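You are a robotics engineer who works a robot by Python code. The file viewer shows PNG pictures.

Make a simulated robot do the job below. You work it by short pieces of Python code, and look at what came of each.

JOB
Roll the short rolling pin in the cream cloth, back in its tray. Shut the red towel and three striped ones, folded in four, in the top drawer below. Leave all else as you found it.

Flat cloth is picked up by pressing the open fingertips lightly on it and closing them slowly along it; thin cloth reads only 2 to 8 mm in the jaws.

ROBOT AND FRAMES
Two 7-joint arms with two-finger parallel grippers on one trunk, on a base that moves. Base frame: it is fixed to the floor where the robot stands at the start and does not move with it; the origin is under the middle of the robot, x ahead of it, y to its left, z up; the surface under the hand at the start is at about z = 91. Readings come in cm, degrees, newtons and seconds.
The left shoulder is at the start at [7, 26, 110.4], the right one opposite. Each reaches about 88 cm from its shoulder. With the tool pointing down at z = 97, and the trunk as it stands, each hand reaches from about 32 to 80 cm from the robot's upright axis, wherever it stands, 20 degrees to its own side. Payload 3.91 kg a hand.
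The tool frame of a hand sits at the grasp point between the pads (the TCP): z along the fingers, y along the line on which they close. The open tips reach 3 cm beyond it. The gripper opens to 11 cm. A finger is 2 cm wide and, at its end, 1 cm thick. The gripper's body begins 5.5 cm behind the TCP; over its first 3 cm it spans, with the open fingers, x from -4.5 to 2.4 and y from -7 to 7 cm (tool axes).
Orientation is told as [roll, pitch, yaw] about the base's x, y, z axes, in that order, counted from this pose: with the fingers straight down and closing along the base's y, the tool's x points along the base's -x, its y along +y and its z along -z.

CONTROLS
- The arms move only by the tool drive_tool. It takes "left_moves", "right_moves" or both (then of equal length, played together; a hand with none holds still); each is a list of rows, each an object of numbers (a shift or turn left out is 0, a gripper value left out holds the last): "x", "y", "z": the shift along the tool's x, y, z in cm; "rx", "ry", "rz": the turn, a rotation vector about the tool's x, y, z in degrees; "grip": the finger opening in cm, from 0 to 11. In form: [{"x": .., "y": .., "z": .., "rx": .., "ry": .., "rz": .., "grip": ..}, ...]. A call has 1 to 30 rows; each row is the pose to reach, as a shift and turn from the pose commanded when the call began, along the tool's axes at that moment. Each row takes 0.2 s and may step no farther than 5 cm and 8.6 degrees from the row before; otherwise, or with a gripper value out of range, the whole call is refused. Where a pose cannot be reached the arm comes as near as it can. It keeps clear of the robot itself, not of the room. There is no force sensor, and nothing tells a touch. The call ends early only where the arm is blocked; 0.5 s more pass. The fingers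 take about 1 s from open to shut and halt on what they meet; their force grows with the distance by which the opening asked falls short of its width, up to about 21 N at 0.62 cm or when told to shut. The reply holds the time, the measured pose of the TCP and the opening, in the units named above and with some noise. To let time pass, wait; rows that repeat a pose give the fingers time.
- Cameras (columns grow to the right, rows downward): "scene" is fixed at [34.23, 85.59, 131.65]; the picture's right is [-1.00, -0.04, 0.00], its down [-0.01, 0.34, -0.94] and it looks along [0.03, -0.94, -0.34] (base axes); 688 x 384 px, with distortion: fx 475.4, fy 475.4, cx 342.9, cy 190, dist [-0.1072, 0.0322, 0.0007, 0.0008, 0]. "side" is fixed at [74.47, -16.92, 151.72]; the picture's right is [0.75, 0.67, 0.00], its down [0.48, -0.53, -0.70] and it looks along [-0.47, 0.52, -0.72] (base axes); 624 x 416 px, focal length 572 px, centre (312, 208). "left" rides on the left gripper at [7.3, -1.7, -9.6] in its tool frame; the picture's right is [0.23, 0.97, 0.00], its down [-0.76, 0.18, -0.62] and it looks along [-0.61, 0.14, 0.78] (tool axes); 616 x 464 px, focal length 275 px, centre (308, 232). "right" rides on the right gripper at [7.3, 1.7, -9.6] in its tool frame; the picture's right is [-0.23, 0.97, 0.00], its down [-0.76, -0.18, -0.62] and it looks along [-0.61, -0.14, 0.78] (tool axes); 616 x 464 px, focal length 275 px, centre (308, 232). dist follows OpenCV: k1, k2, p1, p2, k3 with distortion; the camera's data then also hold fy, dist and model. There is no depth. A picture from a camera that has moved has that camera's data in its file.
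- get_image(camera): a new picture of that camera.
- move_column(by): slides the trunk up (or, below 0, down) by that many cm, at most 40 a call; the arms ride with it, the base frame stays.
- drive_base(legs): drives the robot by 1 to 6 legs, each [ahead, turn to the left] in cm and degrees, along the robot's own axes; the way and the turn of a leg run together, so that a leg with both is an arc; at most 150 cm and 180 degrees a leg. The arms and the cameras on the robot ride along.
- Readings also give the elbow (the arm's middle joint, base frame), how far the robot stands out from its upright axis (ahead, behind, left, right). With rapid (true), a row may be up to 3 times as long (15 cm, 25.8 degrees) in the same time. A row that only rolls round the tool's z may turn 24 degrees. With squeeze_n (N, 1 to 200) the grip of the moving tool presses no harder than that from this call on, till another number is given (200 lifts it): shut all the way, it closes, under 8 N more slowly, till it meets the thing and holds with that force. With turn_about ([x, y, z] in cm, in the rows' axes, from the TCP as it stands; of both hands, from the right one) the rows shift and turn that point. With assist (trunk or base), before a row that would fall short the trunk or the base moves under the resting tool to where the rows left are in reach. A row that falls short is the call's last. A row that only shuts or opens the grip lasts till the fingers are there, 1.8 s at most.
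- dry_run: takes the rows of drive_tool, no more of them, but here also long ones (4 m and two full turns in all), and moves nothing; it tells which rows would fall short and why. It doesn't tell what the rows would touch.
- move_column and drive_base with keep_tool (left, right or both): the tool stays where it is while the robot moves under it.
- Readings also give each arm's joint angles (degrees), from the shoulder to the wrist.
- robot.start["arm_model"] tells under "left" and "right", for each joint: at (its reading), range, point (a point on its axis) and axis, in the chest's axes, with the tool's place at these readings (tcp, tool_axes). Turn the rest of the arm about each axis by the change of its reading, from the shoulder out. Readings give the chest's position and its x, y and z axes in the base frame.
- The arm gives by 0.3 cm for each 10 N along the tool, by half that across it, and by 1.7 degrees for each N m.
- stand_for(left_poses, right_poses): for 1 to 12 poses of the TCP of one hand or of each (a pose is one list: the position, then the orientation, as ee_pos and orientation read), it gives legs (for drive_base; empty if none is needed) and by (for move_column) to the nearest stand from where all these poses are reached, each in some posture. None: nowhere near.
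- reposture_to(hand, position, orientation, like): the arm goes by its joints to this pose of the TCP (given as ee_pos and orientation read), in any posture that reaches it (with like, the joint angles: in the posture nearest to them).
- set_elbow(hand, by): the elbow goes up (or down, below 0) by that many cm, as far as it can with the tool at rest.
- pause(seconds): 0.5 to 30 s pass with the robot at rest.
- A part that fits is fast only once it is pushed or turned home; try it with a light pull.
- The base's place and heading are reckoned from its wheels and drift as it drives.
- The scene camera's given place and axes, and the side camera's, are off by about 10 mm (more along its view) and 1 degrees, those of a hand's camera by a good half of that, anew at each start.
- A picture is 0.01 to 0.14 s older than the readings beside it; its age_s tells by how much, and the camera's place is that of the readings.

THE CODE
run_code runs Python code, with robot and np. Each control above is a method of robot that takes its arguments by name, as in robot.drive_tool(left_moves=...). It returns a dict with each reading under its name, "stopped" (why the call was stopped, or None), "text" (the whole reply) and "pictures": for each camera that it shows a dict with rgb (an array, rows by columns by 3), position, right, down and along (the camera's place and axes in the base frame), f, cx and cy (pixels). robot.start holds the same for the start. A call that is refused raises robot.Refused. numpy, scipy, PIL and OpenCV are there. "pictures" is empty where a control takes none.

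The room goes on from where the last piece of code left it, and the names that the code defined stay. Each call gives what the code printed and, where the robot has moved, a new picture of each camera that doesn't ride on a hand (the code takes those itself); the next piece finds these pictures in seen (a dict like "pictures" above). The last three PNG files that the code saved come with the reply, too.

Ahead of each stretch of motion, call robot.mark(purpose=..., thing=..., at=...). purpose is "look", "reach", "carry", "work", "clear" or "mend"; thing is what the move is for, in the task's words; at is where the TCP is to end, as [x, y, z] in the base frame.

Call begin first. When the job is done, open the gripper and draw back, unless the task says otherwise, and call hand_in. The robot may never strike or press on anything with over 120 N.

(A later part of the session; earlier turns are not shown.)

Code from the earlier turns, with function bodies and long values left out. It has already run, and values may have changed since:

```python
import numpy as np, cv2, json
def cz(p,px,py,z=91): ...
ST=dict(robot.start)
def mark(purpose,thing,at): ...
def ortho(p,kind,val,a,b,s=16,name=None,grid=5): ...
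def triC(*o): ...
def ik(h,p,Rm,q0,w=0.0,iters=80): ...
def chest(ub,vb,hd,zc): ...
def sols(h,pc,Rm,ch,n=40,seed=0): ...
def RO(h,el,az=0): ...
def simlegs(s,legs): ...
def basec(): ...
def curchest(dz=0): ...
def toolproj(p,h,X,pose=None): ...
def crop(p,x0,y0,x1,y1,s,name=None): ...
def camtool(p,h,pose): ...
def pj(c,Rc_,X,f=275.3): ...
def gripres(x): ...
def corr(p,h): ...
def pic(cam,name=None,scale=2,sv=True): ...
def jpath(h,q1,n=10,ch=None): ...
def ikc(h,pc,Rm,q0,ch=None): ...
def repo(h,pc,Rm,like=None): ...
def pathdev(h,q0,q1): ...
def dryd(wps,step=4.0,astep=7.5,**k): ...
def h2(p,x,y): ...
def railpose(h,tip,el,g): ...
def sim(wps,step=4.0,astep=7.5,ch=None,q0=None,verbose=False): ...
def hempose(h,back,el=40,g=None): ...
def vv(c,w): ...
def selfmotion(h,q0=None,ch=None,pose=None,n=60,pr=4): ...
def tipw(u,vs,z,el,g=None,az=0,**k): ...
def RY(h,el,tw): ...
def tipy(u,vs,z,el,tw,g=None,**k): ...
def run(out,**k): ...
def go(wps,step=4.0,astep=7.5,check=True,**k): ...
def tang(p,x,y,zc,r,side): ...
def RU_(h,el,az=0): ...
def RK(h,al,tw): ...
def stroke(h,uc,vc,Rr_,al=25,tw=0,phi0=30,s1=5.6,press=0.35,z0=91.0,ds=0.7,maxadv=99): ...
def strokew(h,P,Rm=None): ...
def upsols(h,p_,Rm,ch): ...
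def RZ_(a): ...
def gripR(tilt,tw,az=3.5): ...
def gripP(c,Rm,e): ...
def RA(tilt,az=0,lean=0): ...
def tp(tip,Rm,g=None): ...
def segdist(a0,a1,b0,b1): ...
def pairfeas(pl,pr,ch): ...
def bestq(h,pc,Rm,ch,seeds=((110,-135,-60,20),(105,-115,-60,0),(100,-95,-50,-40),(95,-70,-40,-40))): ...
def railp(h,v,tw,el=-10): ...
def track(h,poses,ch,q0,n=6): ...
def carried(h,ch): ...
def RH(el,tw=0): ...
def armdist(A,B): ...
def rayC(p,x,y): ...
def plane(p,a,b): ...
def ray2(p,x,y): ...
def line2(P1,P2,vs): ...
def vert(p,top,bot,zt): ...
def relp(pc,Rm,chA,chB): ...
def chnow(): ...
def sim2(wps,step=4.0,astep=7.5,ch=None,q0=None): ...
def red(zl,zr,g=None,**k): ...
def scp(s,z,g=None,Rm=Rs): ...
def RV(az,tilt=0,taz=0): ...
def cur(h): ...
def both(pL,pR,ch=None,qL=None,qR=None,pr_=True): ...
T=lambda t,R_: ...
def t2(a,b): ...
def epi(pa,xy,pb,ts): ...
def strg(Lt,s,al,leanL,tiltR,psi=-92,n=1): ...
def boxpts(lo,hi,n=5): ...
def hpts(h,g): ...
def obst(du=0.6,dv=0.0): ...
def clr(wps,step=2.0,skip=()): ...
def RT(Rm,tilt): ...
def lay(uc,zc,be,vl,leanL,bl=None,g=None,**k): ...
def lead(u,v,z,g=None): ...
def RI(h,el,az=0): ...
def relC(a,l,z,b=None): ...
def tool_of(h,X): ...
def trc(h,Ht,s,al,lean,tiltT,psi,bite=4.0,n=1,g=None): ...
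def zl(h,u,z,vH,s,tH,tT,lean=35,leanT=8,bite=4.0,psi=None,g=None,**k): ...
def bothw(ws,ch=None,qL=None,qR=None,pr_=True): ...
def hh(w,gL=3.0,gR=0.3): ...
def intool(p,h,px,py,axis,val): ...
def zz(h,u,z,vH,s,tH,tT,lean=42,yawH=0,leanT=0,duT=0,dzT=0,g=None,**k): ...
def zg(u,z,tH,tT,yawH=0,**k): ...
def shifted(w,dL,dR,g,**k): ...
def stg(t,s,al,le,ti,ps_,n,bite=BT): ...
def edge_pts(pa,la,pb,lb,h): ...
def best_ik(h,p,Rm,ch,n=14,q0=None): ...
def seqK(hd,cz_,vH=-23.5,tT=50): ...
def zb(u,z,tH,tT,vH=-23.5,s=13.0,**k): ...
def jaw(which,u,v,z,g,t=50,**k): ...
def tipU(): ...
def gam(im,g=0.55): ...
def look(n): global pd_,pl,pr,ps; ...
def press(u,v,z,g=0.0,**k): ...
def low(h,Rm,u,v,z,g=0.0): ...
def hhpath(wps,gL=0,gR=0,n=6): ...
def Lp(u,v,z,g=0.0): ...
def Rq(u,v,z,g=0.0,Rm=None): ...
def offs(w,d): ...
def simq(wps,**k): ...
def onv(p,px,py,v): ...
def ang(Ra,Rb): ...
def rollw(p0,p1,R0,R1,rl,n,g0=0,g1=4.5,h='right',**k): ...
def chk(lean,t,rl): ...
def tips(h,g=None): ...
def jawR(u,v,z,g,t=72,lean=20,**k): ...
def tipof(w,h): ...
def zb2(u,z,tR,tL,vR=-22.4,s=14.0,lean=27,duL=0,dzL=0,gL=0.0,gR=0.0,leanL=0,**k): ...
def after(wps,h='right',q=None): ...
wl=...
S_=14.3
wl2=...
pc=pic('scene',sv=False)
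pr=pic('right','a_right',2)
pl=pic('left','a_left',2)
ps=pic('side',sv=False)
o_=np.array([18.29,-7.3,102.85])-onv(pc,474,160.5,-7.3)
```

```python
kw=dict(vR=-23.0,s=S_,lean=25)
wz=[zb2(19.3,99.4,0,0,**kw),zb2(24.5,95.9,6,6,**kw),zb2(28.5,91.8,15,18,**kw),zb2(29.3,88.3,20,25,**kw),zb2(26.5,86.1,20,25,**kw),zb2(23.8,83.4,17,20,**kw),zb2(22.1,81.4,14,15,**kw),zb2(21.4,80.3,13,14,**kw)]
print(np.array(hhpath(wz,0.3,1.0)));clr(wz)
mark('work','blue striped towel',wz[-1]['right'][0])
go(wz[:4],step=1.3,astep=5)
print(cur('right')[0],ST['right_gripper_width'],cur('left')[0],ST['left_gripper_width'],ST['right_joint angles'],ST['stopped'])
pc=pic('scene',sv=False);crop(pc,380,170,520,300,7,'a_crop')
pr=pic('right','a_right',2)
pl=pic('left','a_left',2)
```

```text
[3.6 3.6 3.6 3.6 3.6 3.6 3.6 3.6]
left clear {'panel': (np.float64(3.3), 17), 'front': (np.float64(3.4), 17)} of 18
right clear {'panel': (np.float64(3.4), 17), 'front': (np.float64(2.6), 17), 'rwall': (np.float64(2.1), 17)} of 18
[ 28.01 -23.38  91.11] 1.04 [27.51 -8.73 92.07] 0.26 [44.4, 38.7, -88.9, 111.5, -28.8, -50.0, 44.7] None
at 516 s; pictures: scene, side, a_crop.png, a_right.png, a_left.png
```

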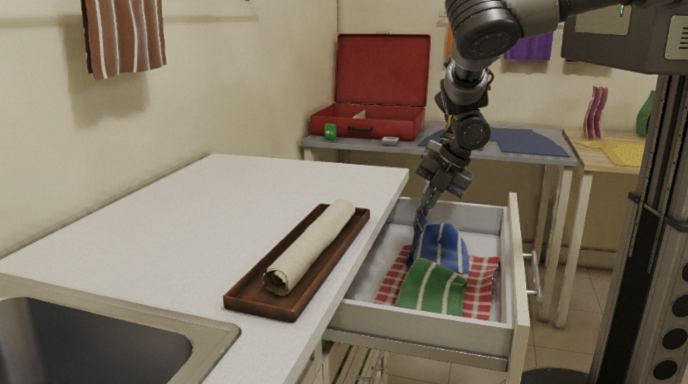

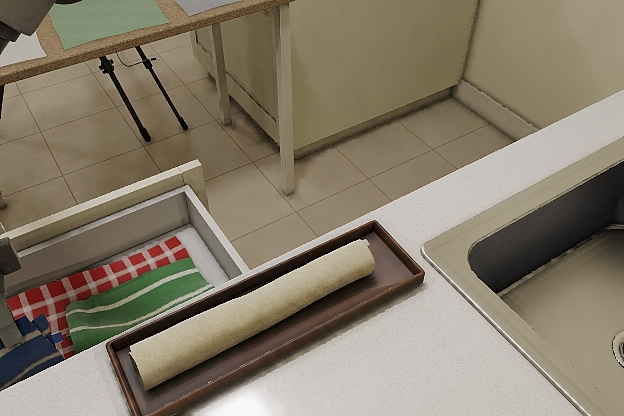

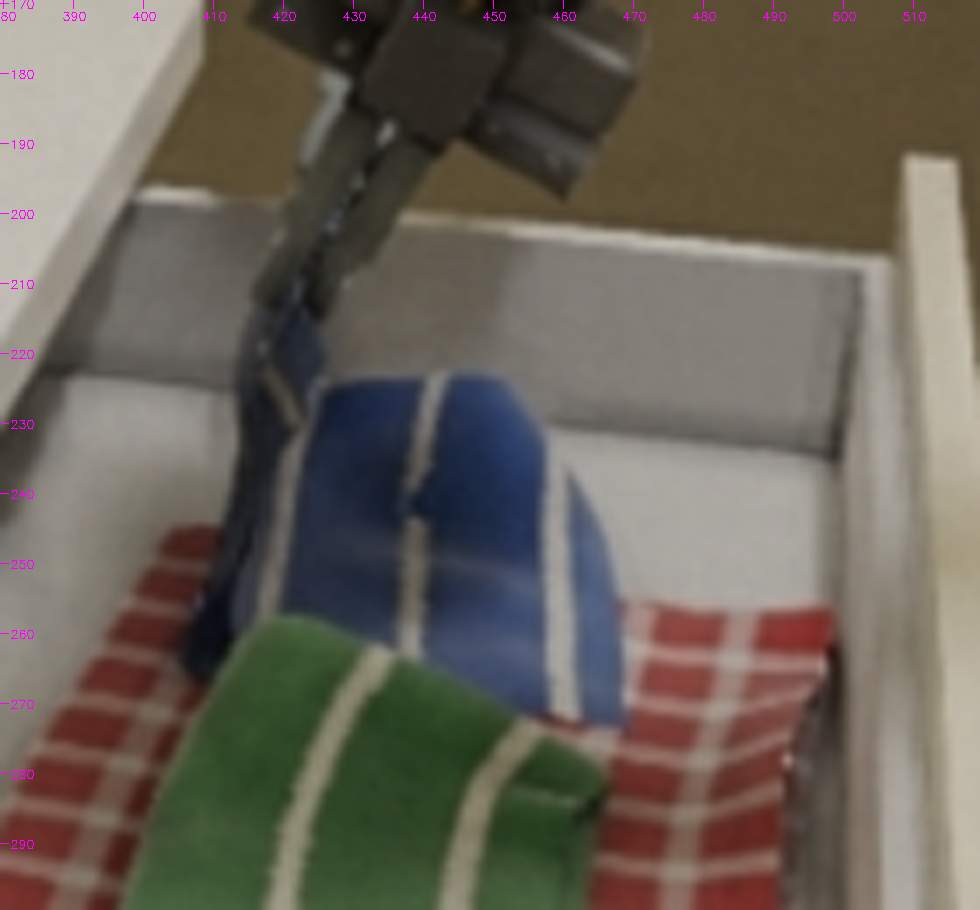

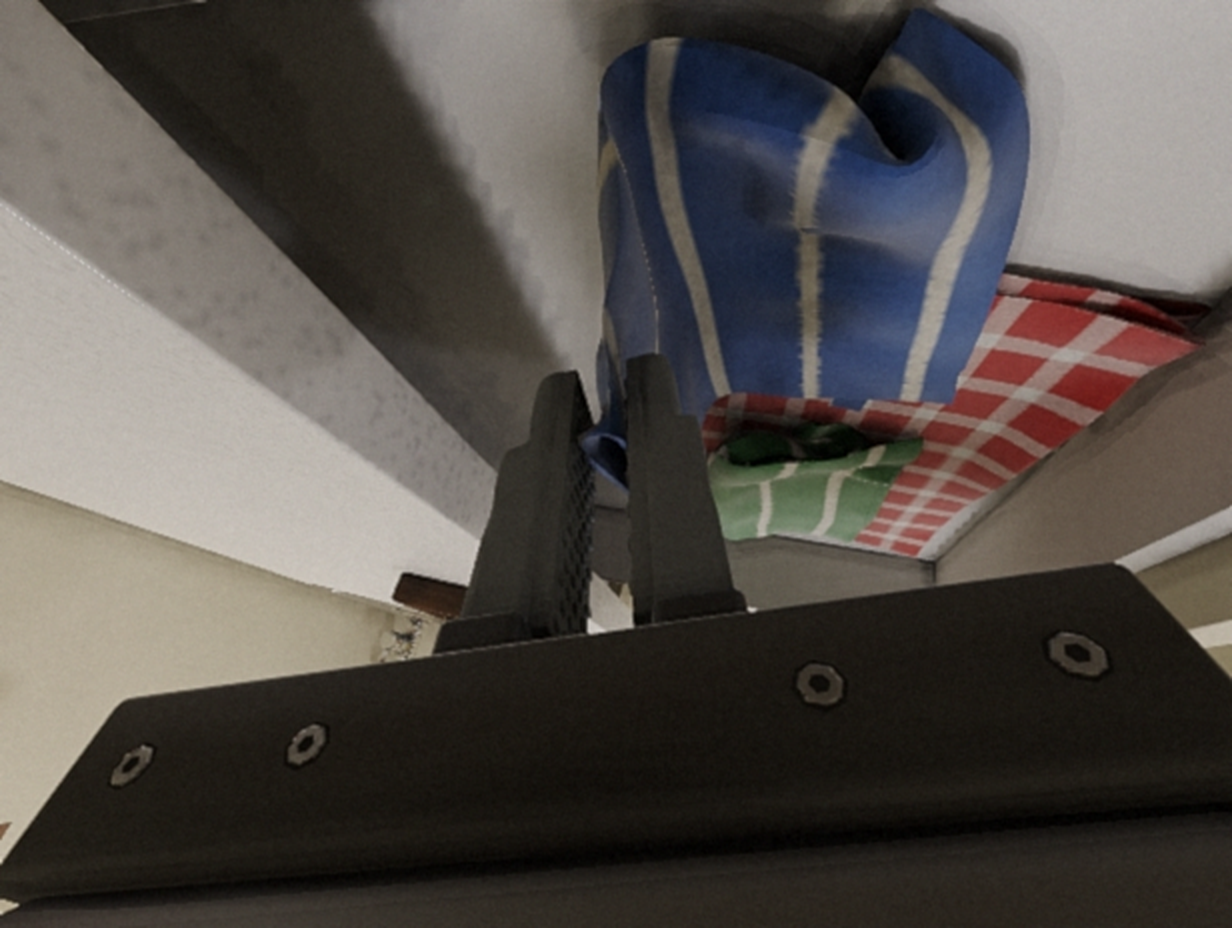

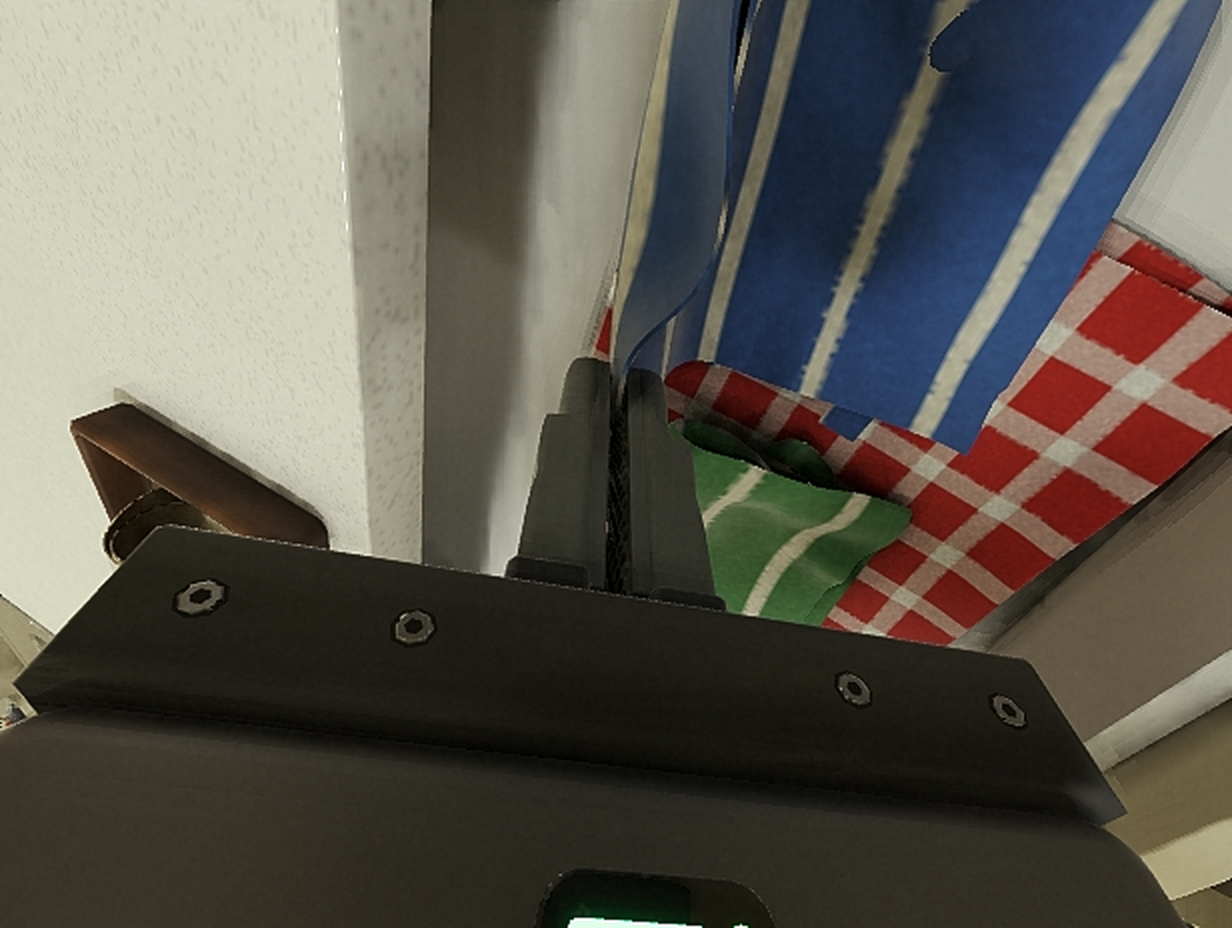

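```python
def G(p,g=0.6):
    pp=dict(p);pp['rgb']=gam(p['rgb'],g);return pp
crop(G(pl),320,140,540,270,6,'a_left')
crop(G(pr),290,0,540,240,5,'a_right')
crop(G(pc,0.5),395,205,480,285,12,'a_crop')
print('hem corner',cz(pl,484,227,78.2),cz(pr,477,202,78.2),'tab',cz(pl,426,221,78),cz(pl,410,211,78),cz(pr,431,205,78))
print('fold corner',cz(pr,458,5,77.6),cz(pr,511,45,77.6),cz(pr,505,110,77.8))
```

```text
hem corner [17.17 -6.32 78.2 ] [16.79 -7.06 78.2 ] tab [21.2  -4.65 78.  ] [22.81 -4.91 78.  ] [20.75 -5.26 78.  ]
fold corner [ 22.87 -24.34  77.6 ] [ 19.68 -22.16  77.6 ] [ 18.41 -17.95  77.8 ]
at 516 s; pictures: a_left.png, a_right.png, a_crop.png
```

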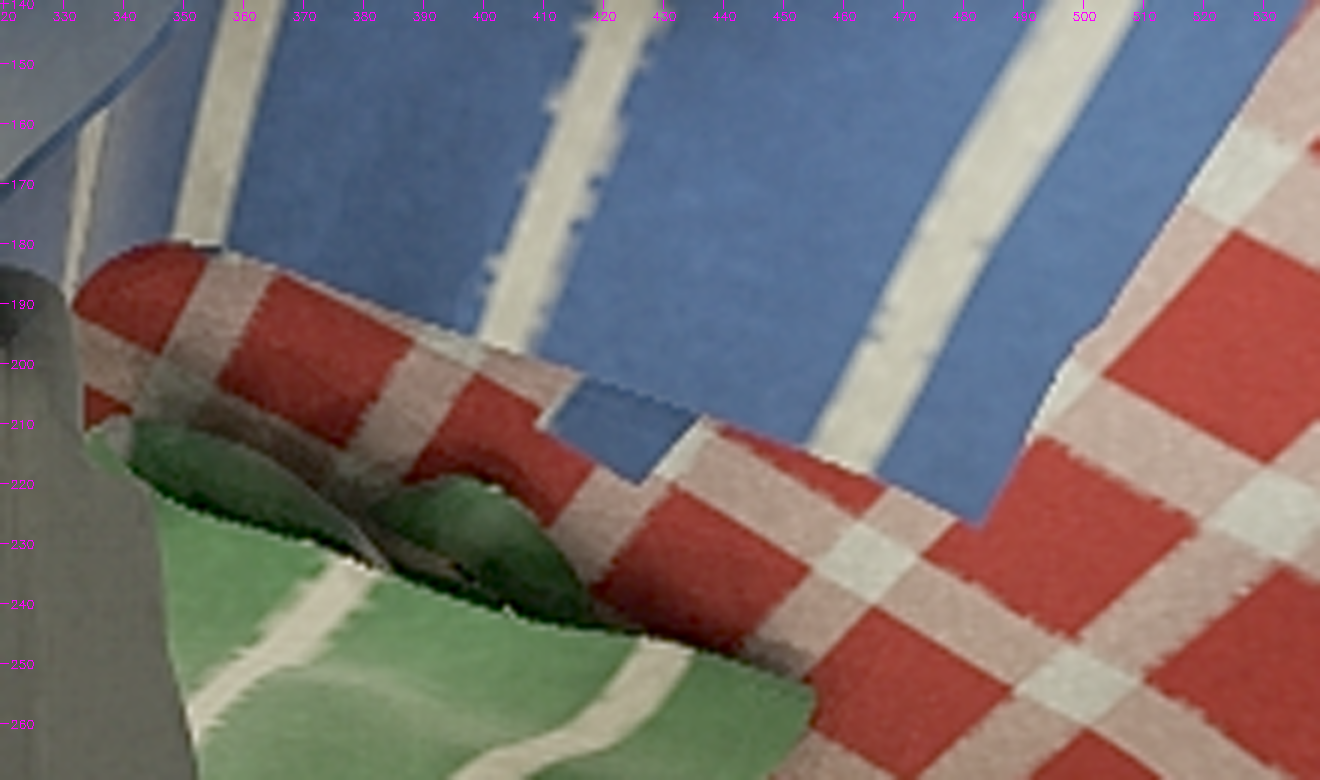

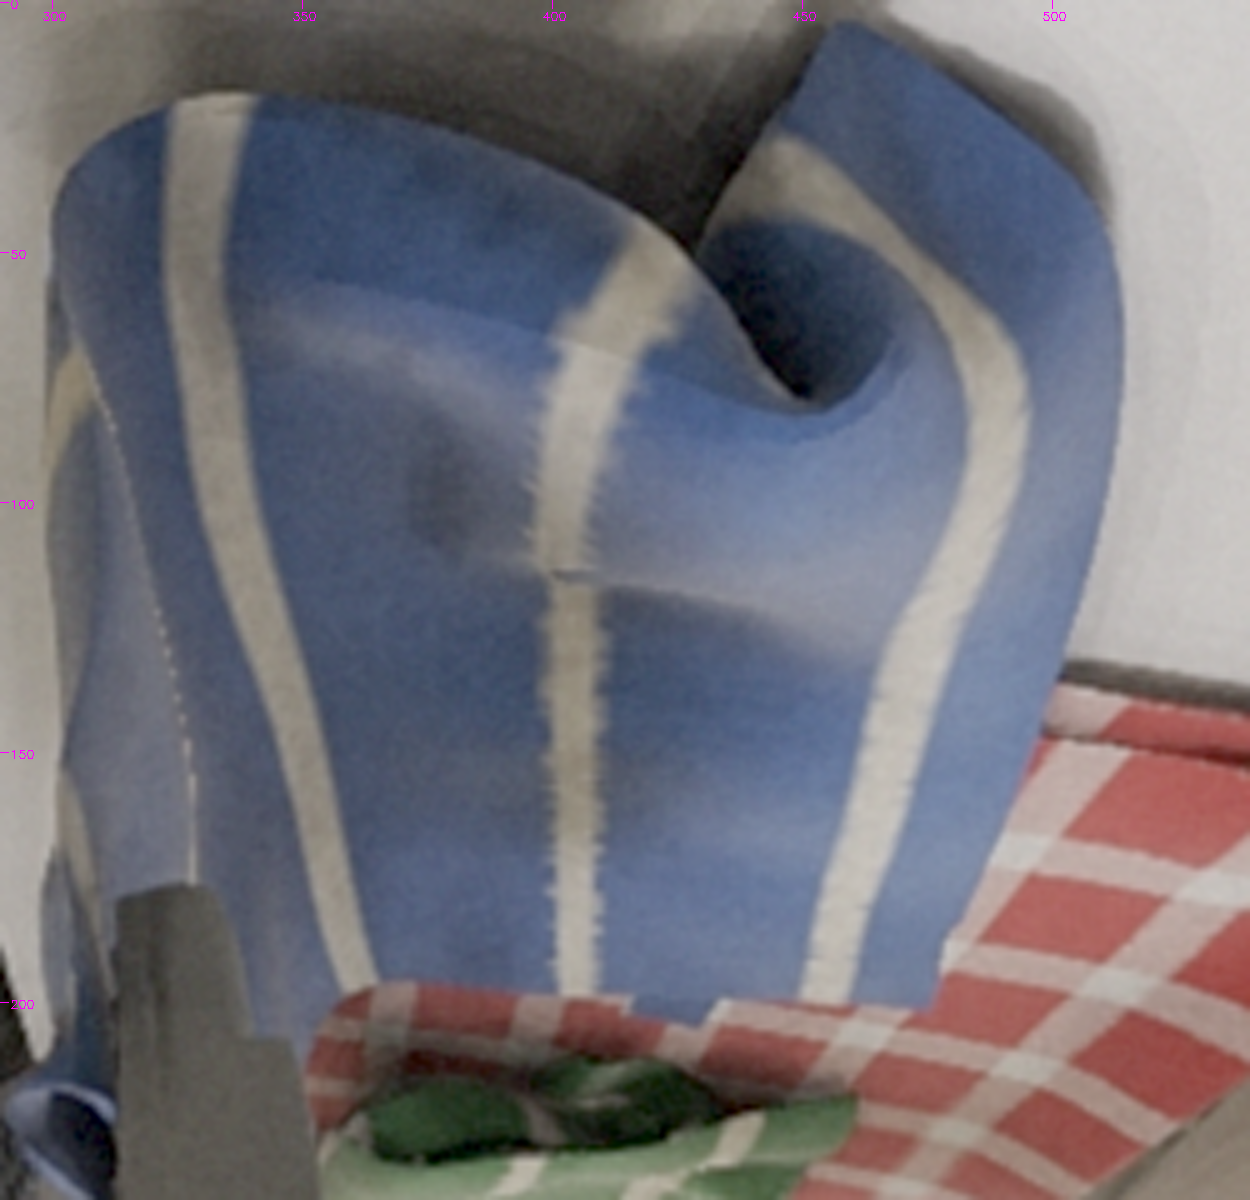

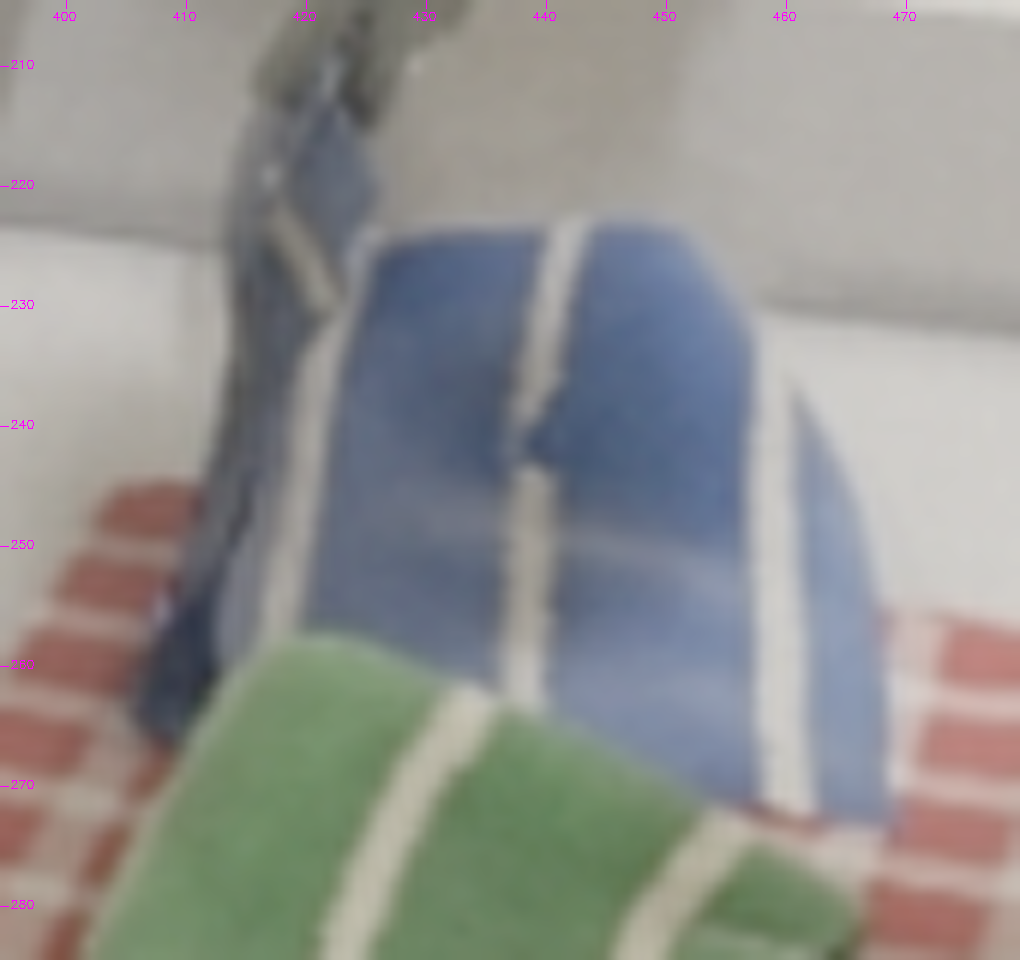

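```python
wm=[zb2(28.8,93,12,14,**kw),zb2(27.3,98.2,0,0,**kw)]
mark('mend','blue striped towel',wm[-1]['right'][0])
go(wm,step=1.3,astep=5)
print(cur('right')[0],ST['right_gripper_width'],cur('left')[0],ST['left_gripper_width'],ST['right_joint angles'],ST['stopped'])
pc=pic('scene',sv=False);crop(G(pc),380,160,500,290,7,'a_crop')
pr=pic('right','a_right',2)
pl=pic('left','a_left',2)
```

```text
[ 26.98 -23.46 101.22] 1.04 [ 27.13  -8.78 102.3 ] 0.26 [61.5, 38.7, -83.4, 119.4, -63.1, -25.2, 84.3] None
at 519 s; pictures: scene, side, a_crop.png, a_right.png, a_left.png
```

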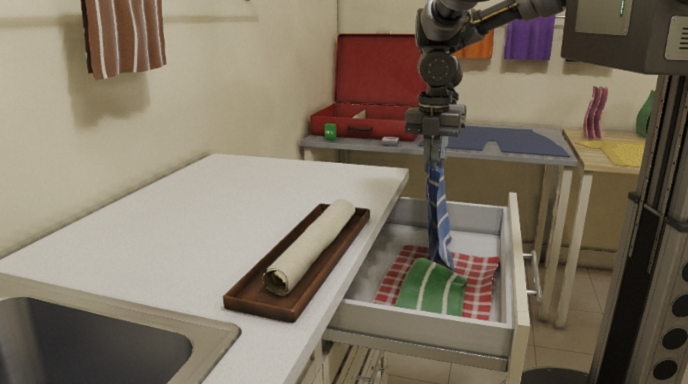

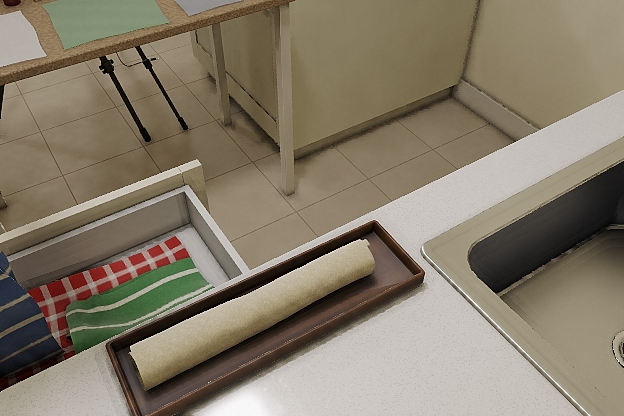

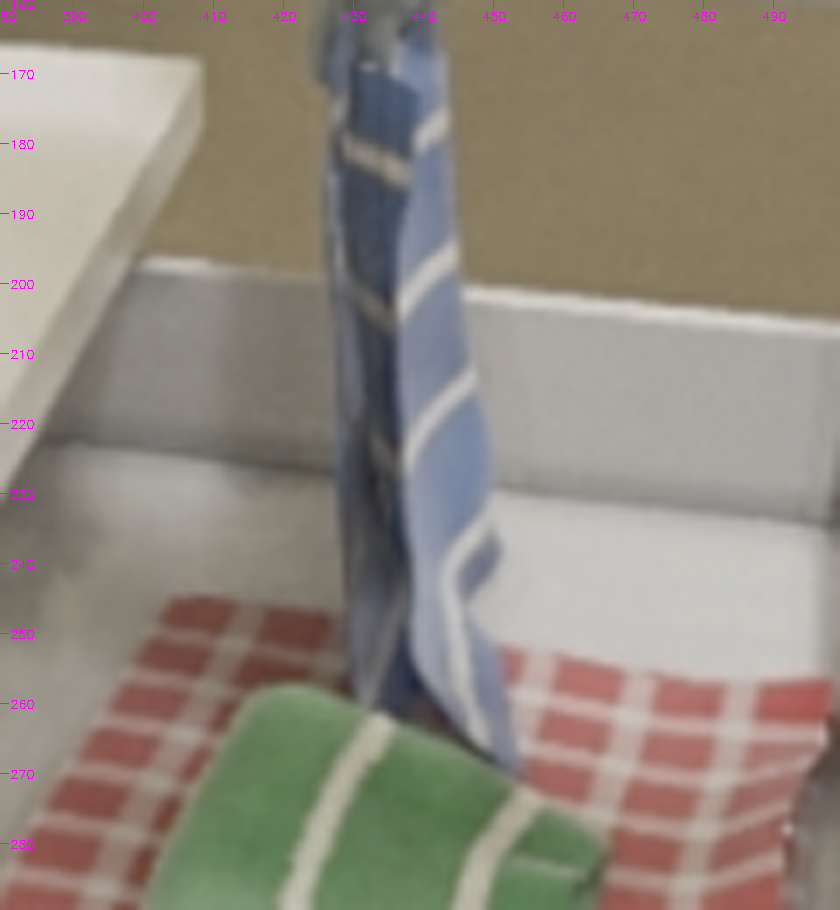

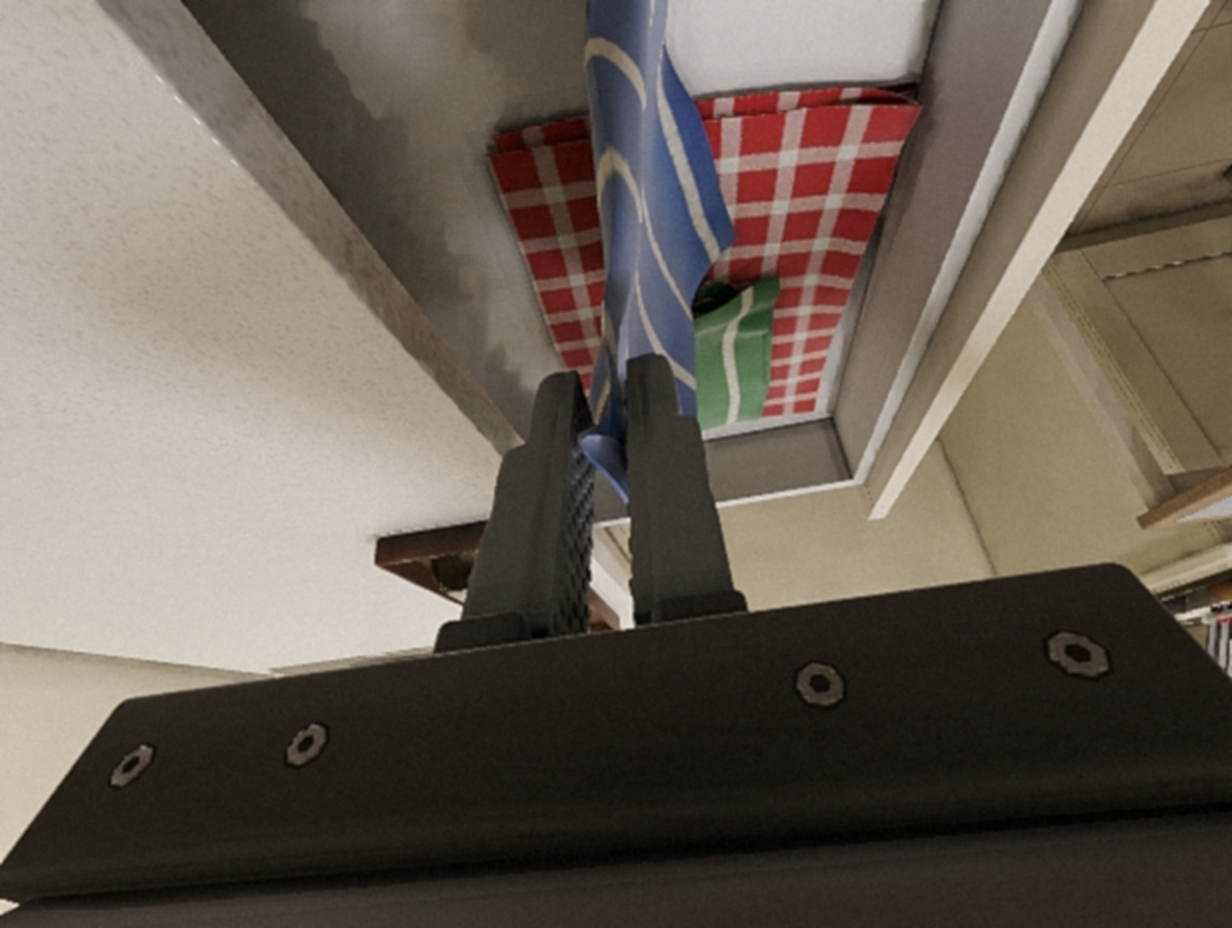

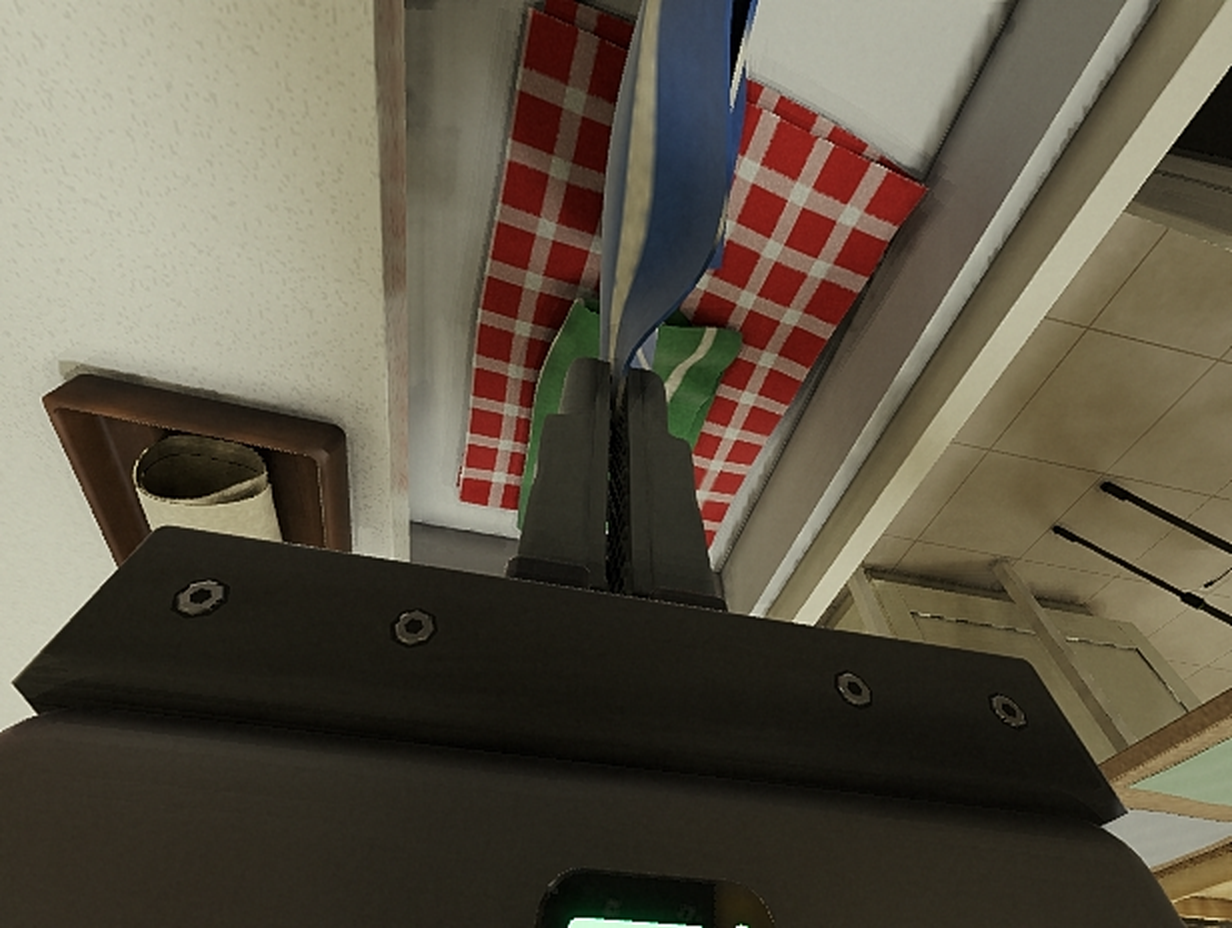

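```python
wz=[zb2(30.3,96.6,6,6,**kw),zb2(32.7,94.8,14,14,**kw),zb2(33.2,91.5,26,28,**kw),zb2(33.0,88.5,30,33,**kw),zb2(31.2,86.1,25,28,**kw),zb2(28.8,83.4,18,21,**kw),zb2(27.1,81.4,14,15,**kw),zb2(26.5,80.3,13,14,**kw)]
print(np.array(hhpath(wz,0.3,1.0)));clr(wz,step=1.0);print(simq(wz));print(dryd(wz,step=1.5,astep=6))
```

```text
[3.6 3.6 3.6 3.6 3.6 3.6 3.6 3.6]
left clear {'counter': (np.float64(2.2), 12)} of 27
right clear {'rwall': (np.float64(2.1), 26), 'counter': (np.float64(1.5), 11)} of 27
left n 10 err 0.0 margin 17 minz elb 126 w5 110 end [  70   -4 -130   80  -44  -27 -113] elb [ 17.   9. 126.]
right n 10 err 0.0 margin 25 minz elb 115 w5 104 end [ 38  35 -90  98 -23 -40  39] elb [ 22. -58. 115.]
arm dist [15, 15, 15, 15, 15, 15, 15, 15, 15, 15]

(19, 'every row is in reach')
at 519 s; pictures: scene, side
```

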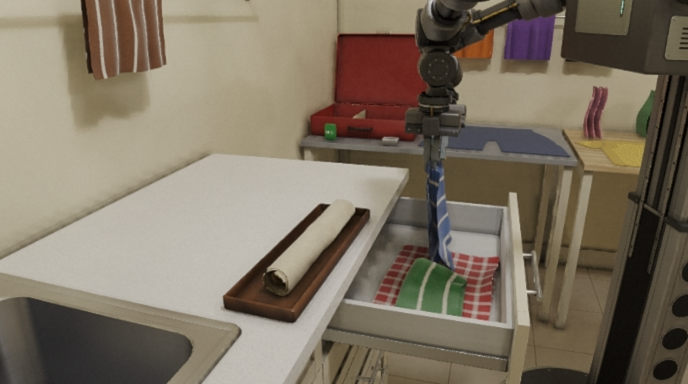

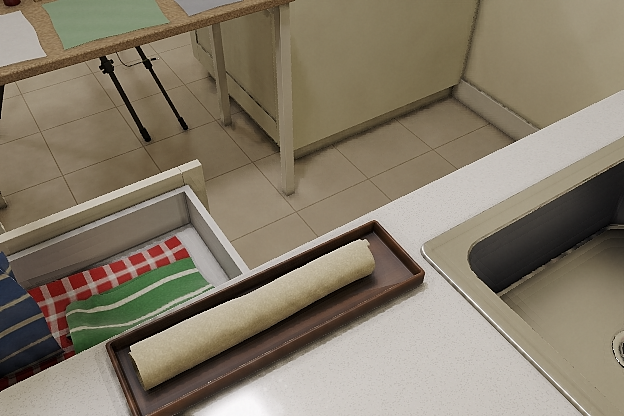

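```python
mark('work','blue striped towel',wz[-1]['right'][0])
go(wz[:4],step=1.1,astep=5)
print(cur('right')[0],ST['right_gripper_width'],cur('left')[0],ST['left_gripper_width'],ST['right_joint angles'],ST['stopped'])
pc=pic('scene',sv=False);crop(G(pc),370,170,500,290,7,'a_crop')
pr=pic('right','a_right',2)
pl=pic('left','a_left',2)
```

```text
[ 31.2  -23.33  91.11] 1.04 [30.66 -8.73 92.06] 0.26 [42.3, 39.0, -91.2, 109.2, -9.6, -53.9, 25.5] None
at 522 s; pictures: scene, side, a_crop.png, a_right.png, a_left.png
```

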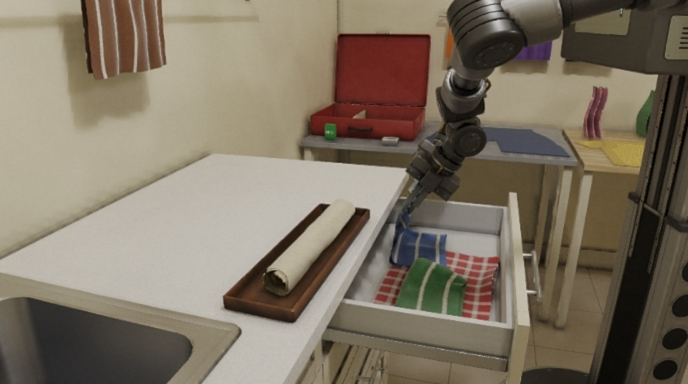

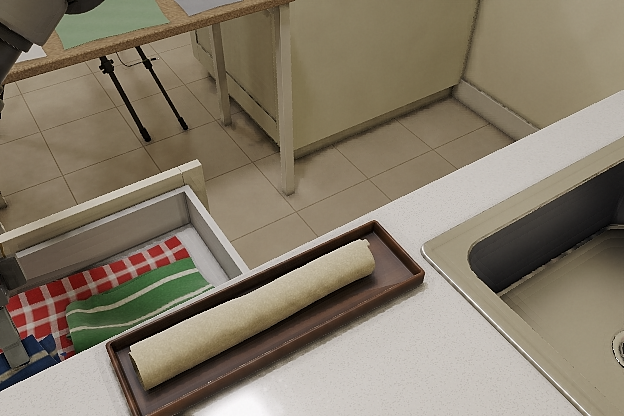

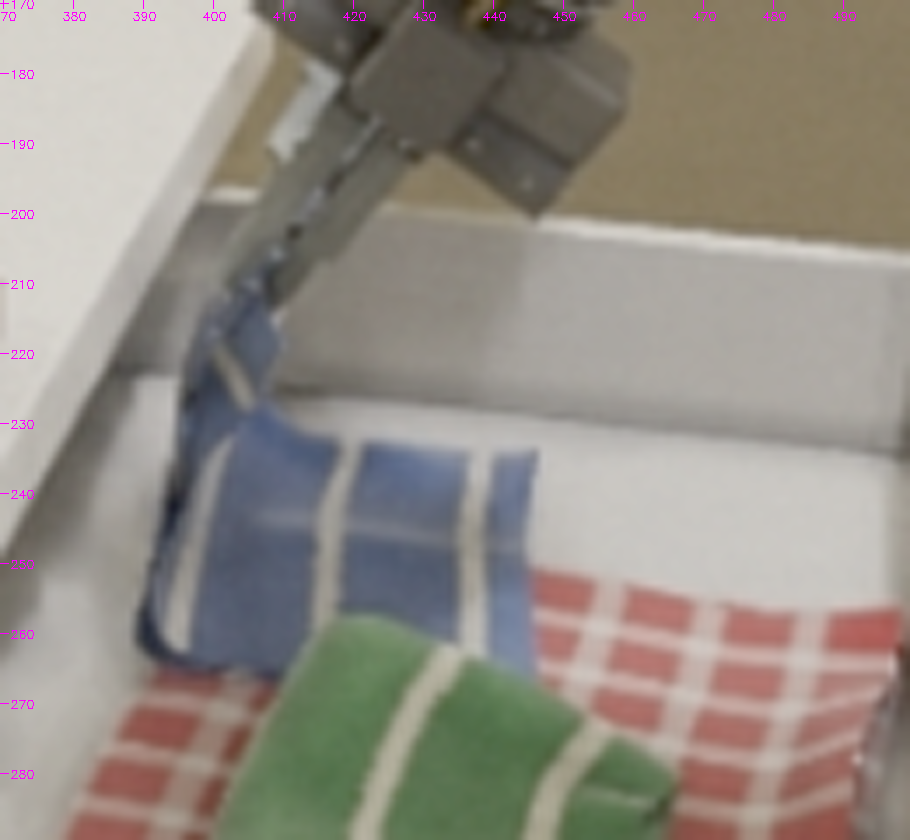

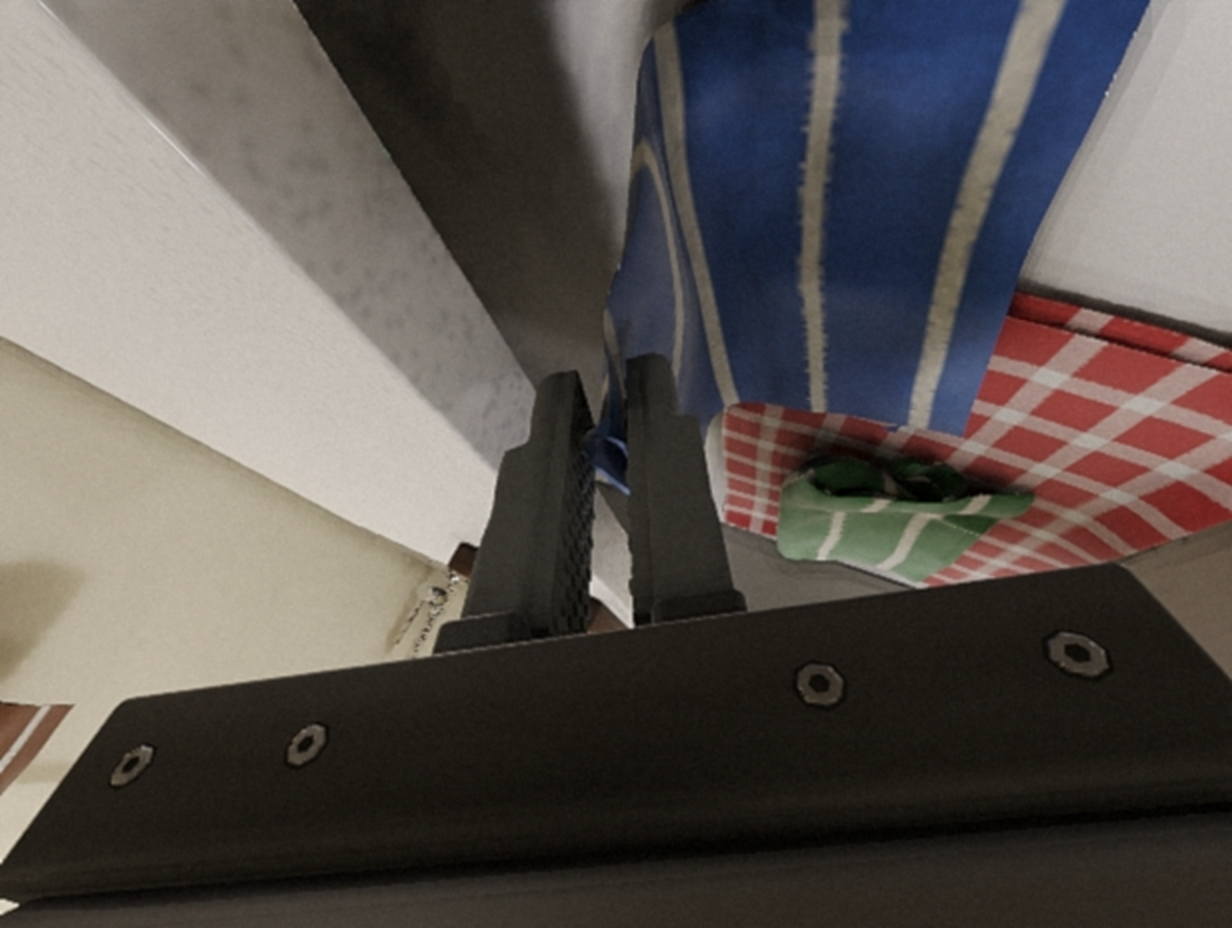

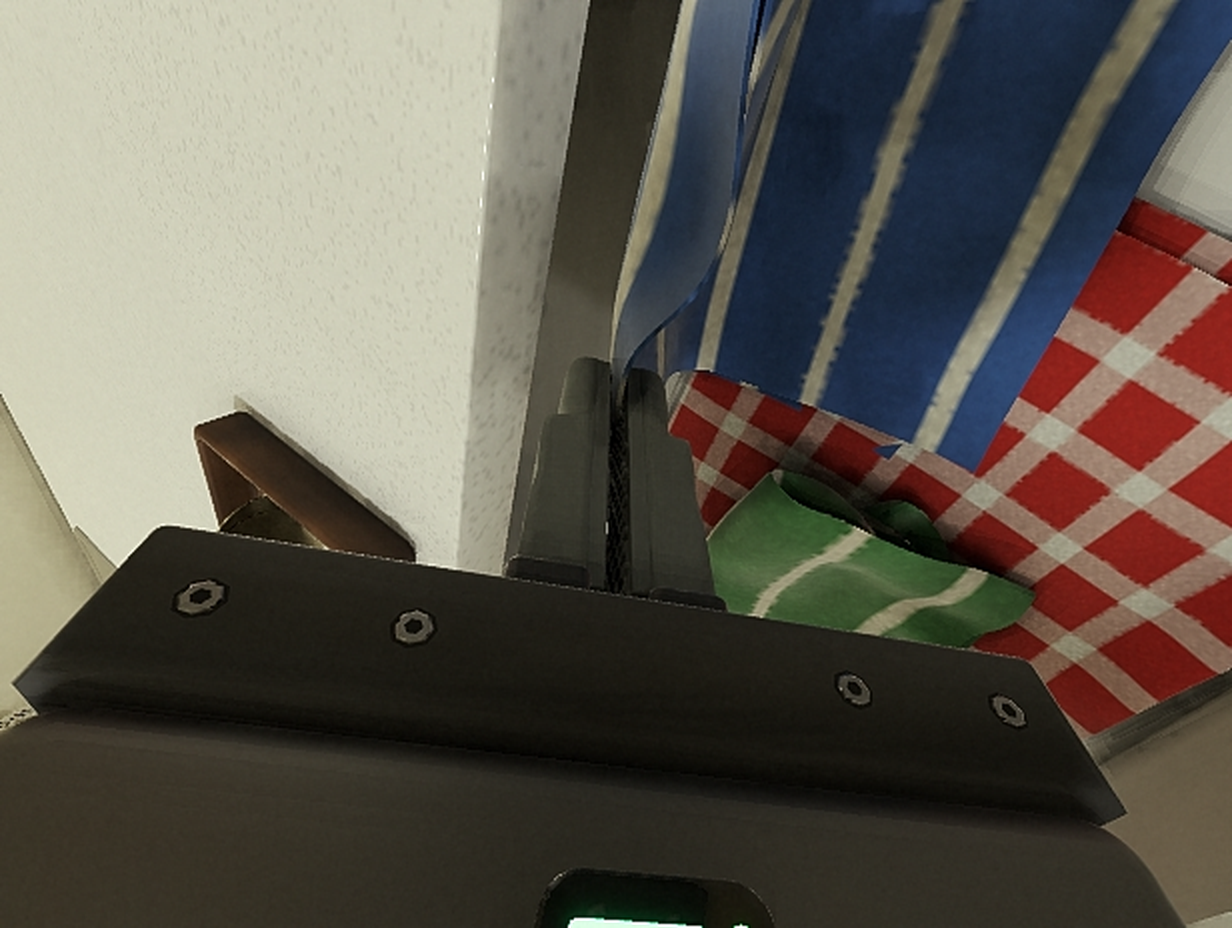

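```python
print('hem corner',cz(pl,487,236,78.2),cz(pr,482,217,78.2),'tab',cz(pl,439,227,78),cz(pl,450,223,78),cz(pl,444,229,78))
print('edge',cz(pl,580,75,77.9),cz(pr,556,45,77.8),cz(pr,573,5,78))
o_=np.array([5.6,0,-1.2])
print(onv(pc,446.5,234,-25)+o_,onv(pc,389,260,-6)+o_)
crop(G(pl),340,150,540,270,7,'a_left')
```

```text
hem corner [22.11 -6.28 78.2 ] [21.78 -7.33 78.2 ] tab [25.33 -5.02 78.  ] [24.8  -5.78 78.  ] [24.92 -5.07 78.  ]
edge [ 23.68 -17.06  77.9 ] [ 23.6  -23.07  77.8 ] [ 23.84 -24.85  78.  ]
[ 23.97 -25.    77.26] [35.35 -6.   77.47]
at 522 s; pictures: a_left.png
```

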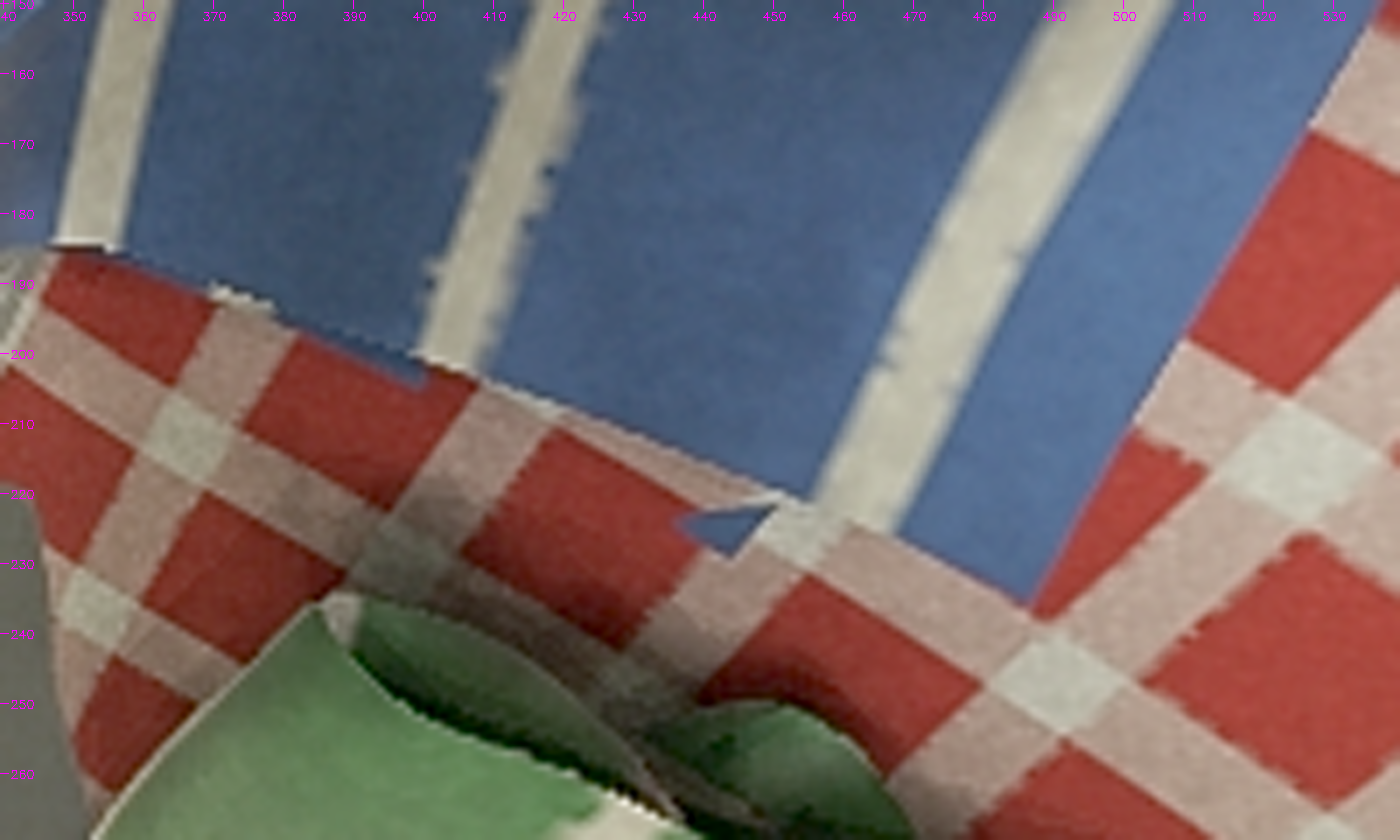

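```python
wz2=[zb2(31.4,86.1,25,28,**kw),zb2(29.4,83.4,18,21,duL=-0.2,**kw),zb2(27.9,81.4,14,15,duL=-0.4,**kw),zb2(27.3,80.2,13,14,duL=-0.5,dzL=-0.4,**kw)]
clr(wz2,step=1.0)
mark('work','blue striped towel',wz2[-1]['right'][0])
go(wz2,step=1.1,astep=5)
print(cur('right')[0],ST['right_gripper_width'],cur('left')[0],ST['left_gripper_width'],ST['right_joint angles'],ST['stopped'])
pc=pic('scene',sv=False);crop(G(pc),370,190,480,290,9,'a_crop')
pr=pic('right','a_right',2)
pl=pic('left','a_left',2)
```

```text
left clear {'counter': (np.float64(2.8), 0)} of 12
right clear {'rwall': (np.float64(2.0), 11), 'counter': (np.float64(2.1), 0)} of 12
[ 26.42 -23.36  83.13] 1.04 [25.74 -8.75 83.78] 0.26 [38.3, 34.9, -89.5, 97.6, -23.0, -39.4, 38.6] None
at 525 s; pictures: scene, side, a_crop.png, a_right.png, a_left.png
```

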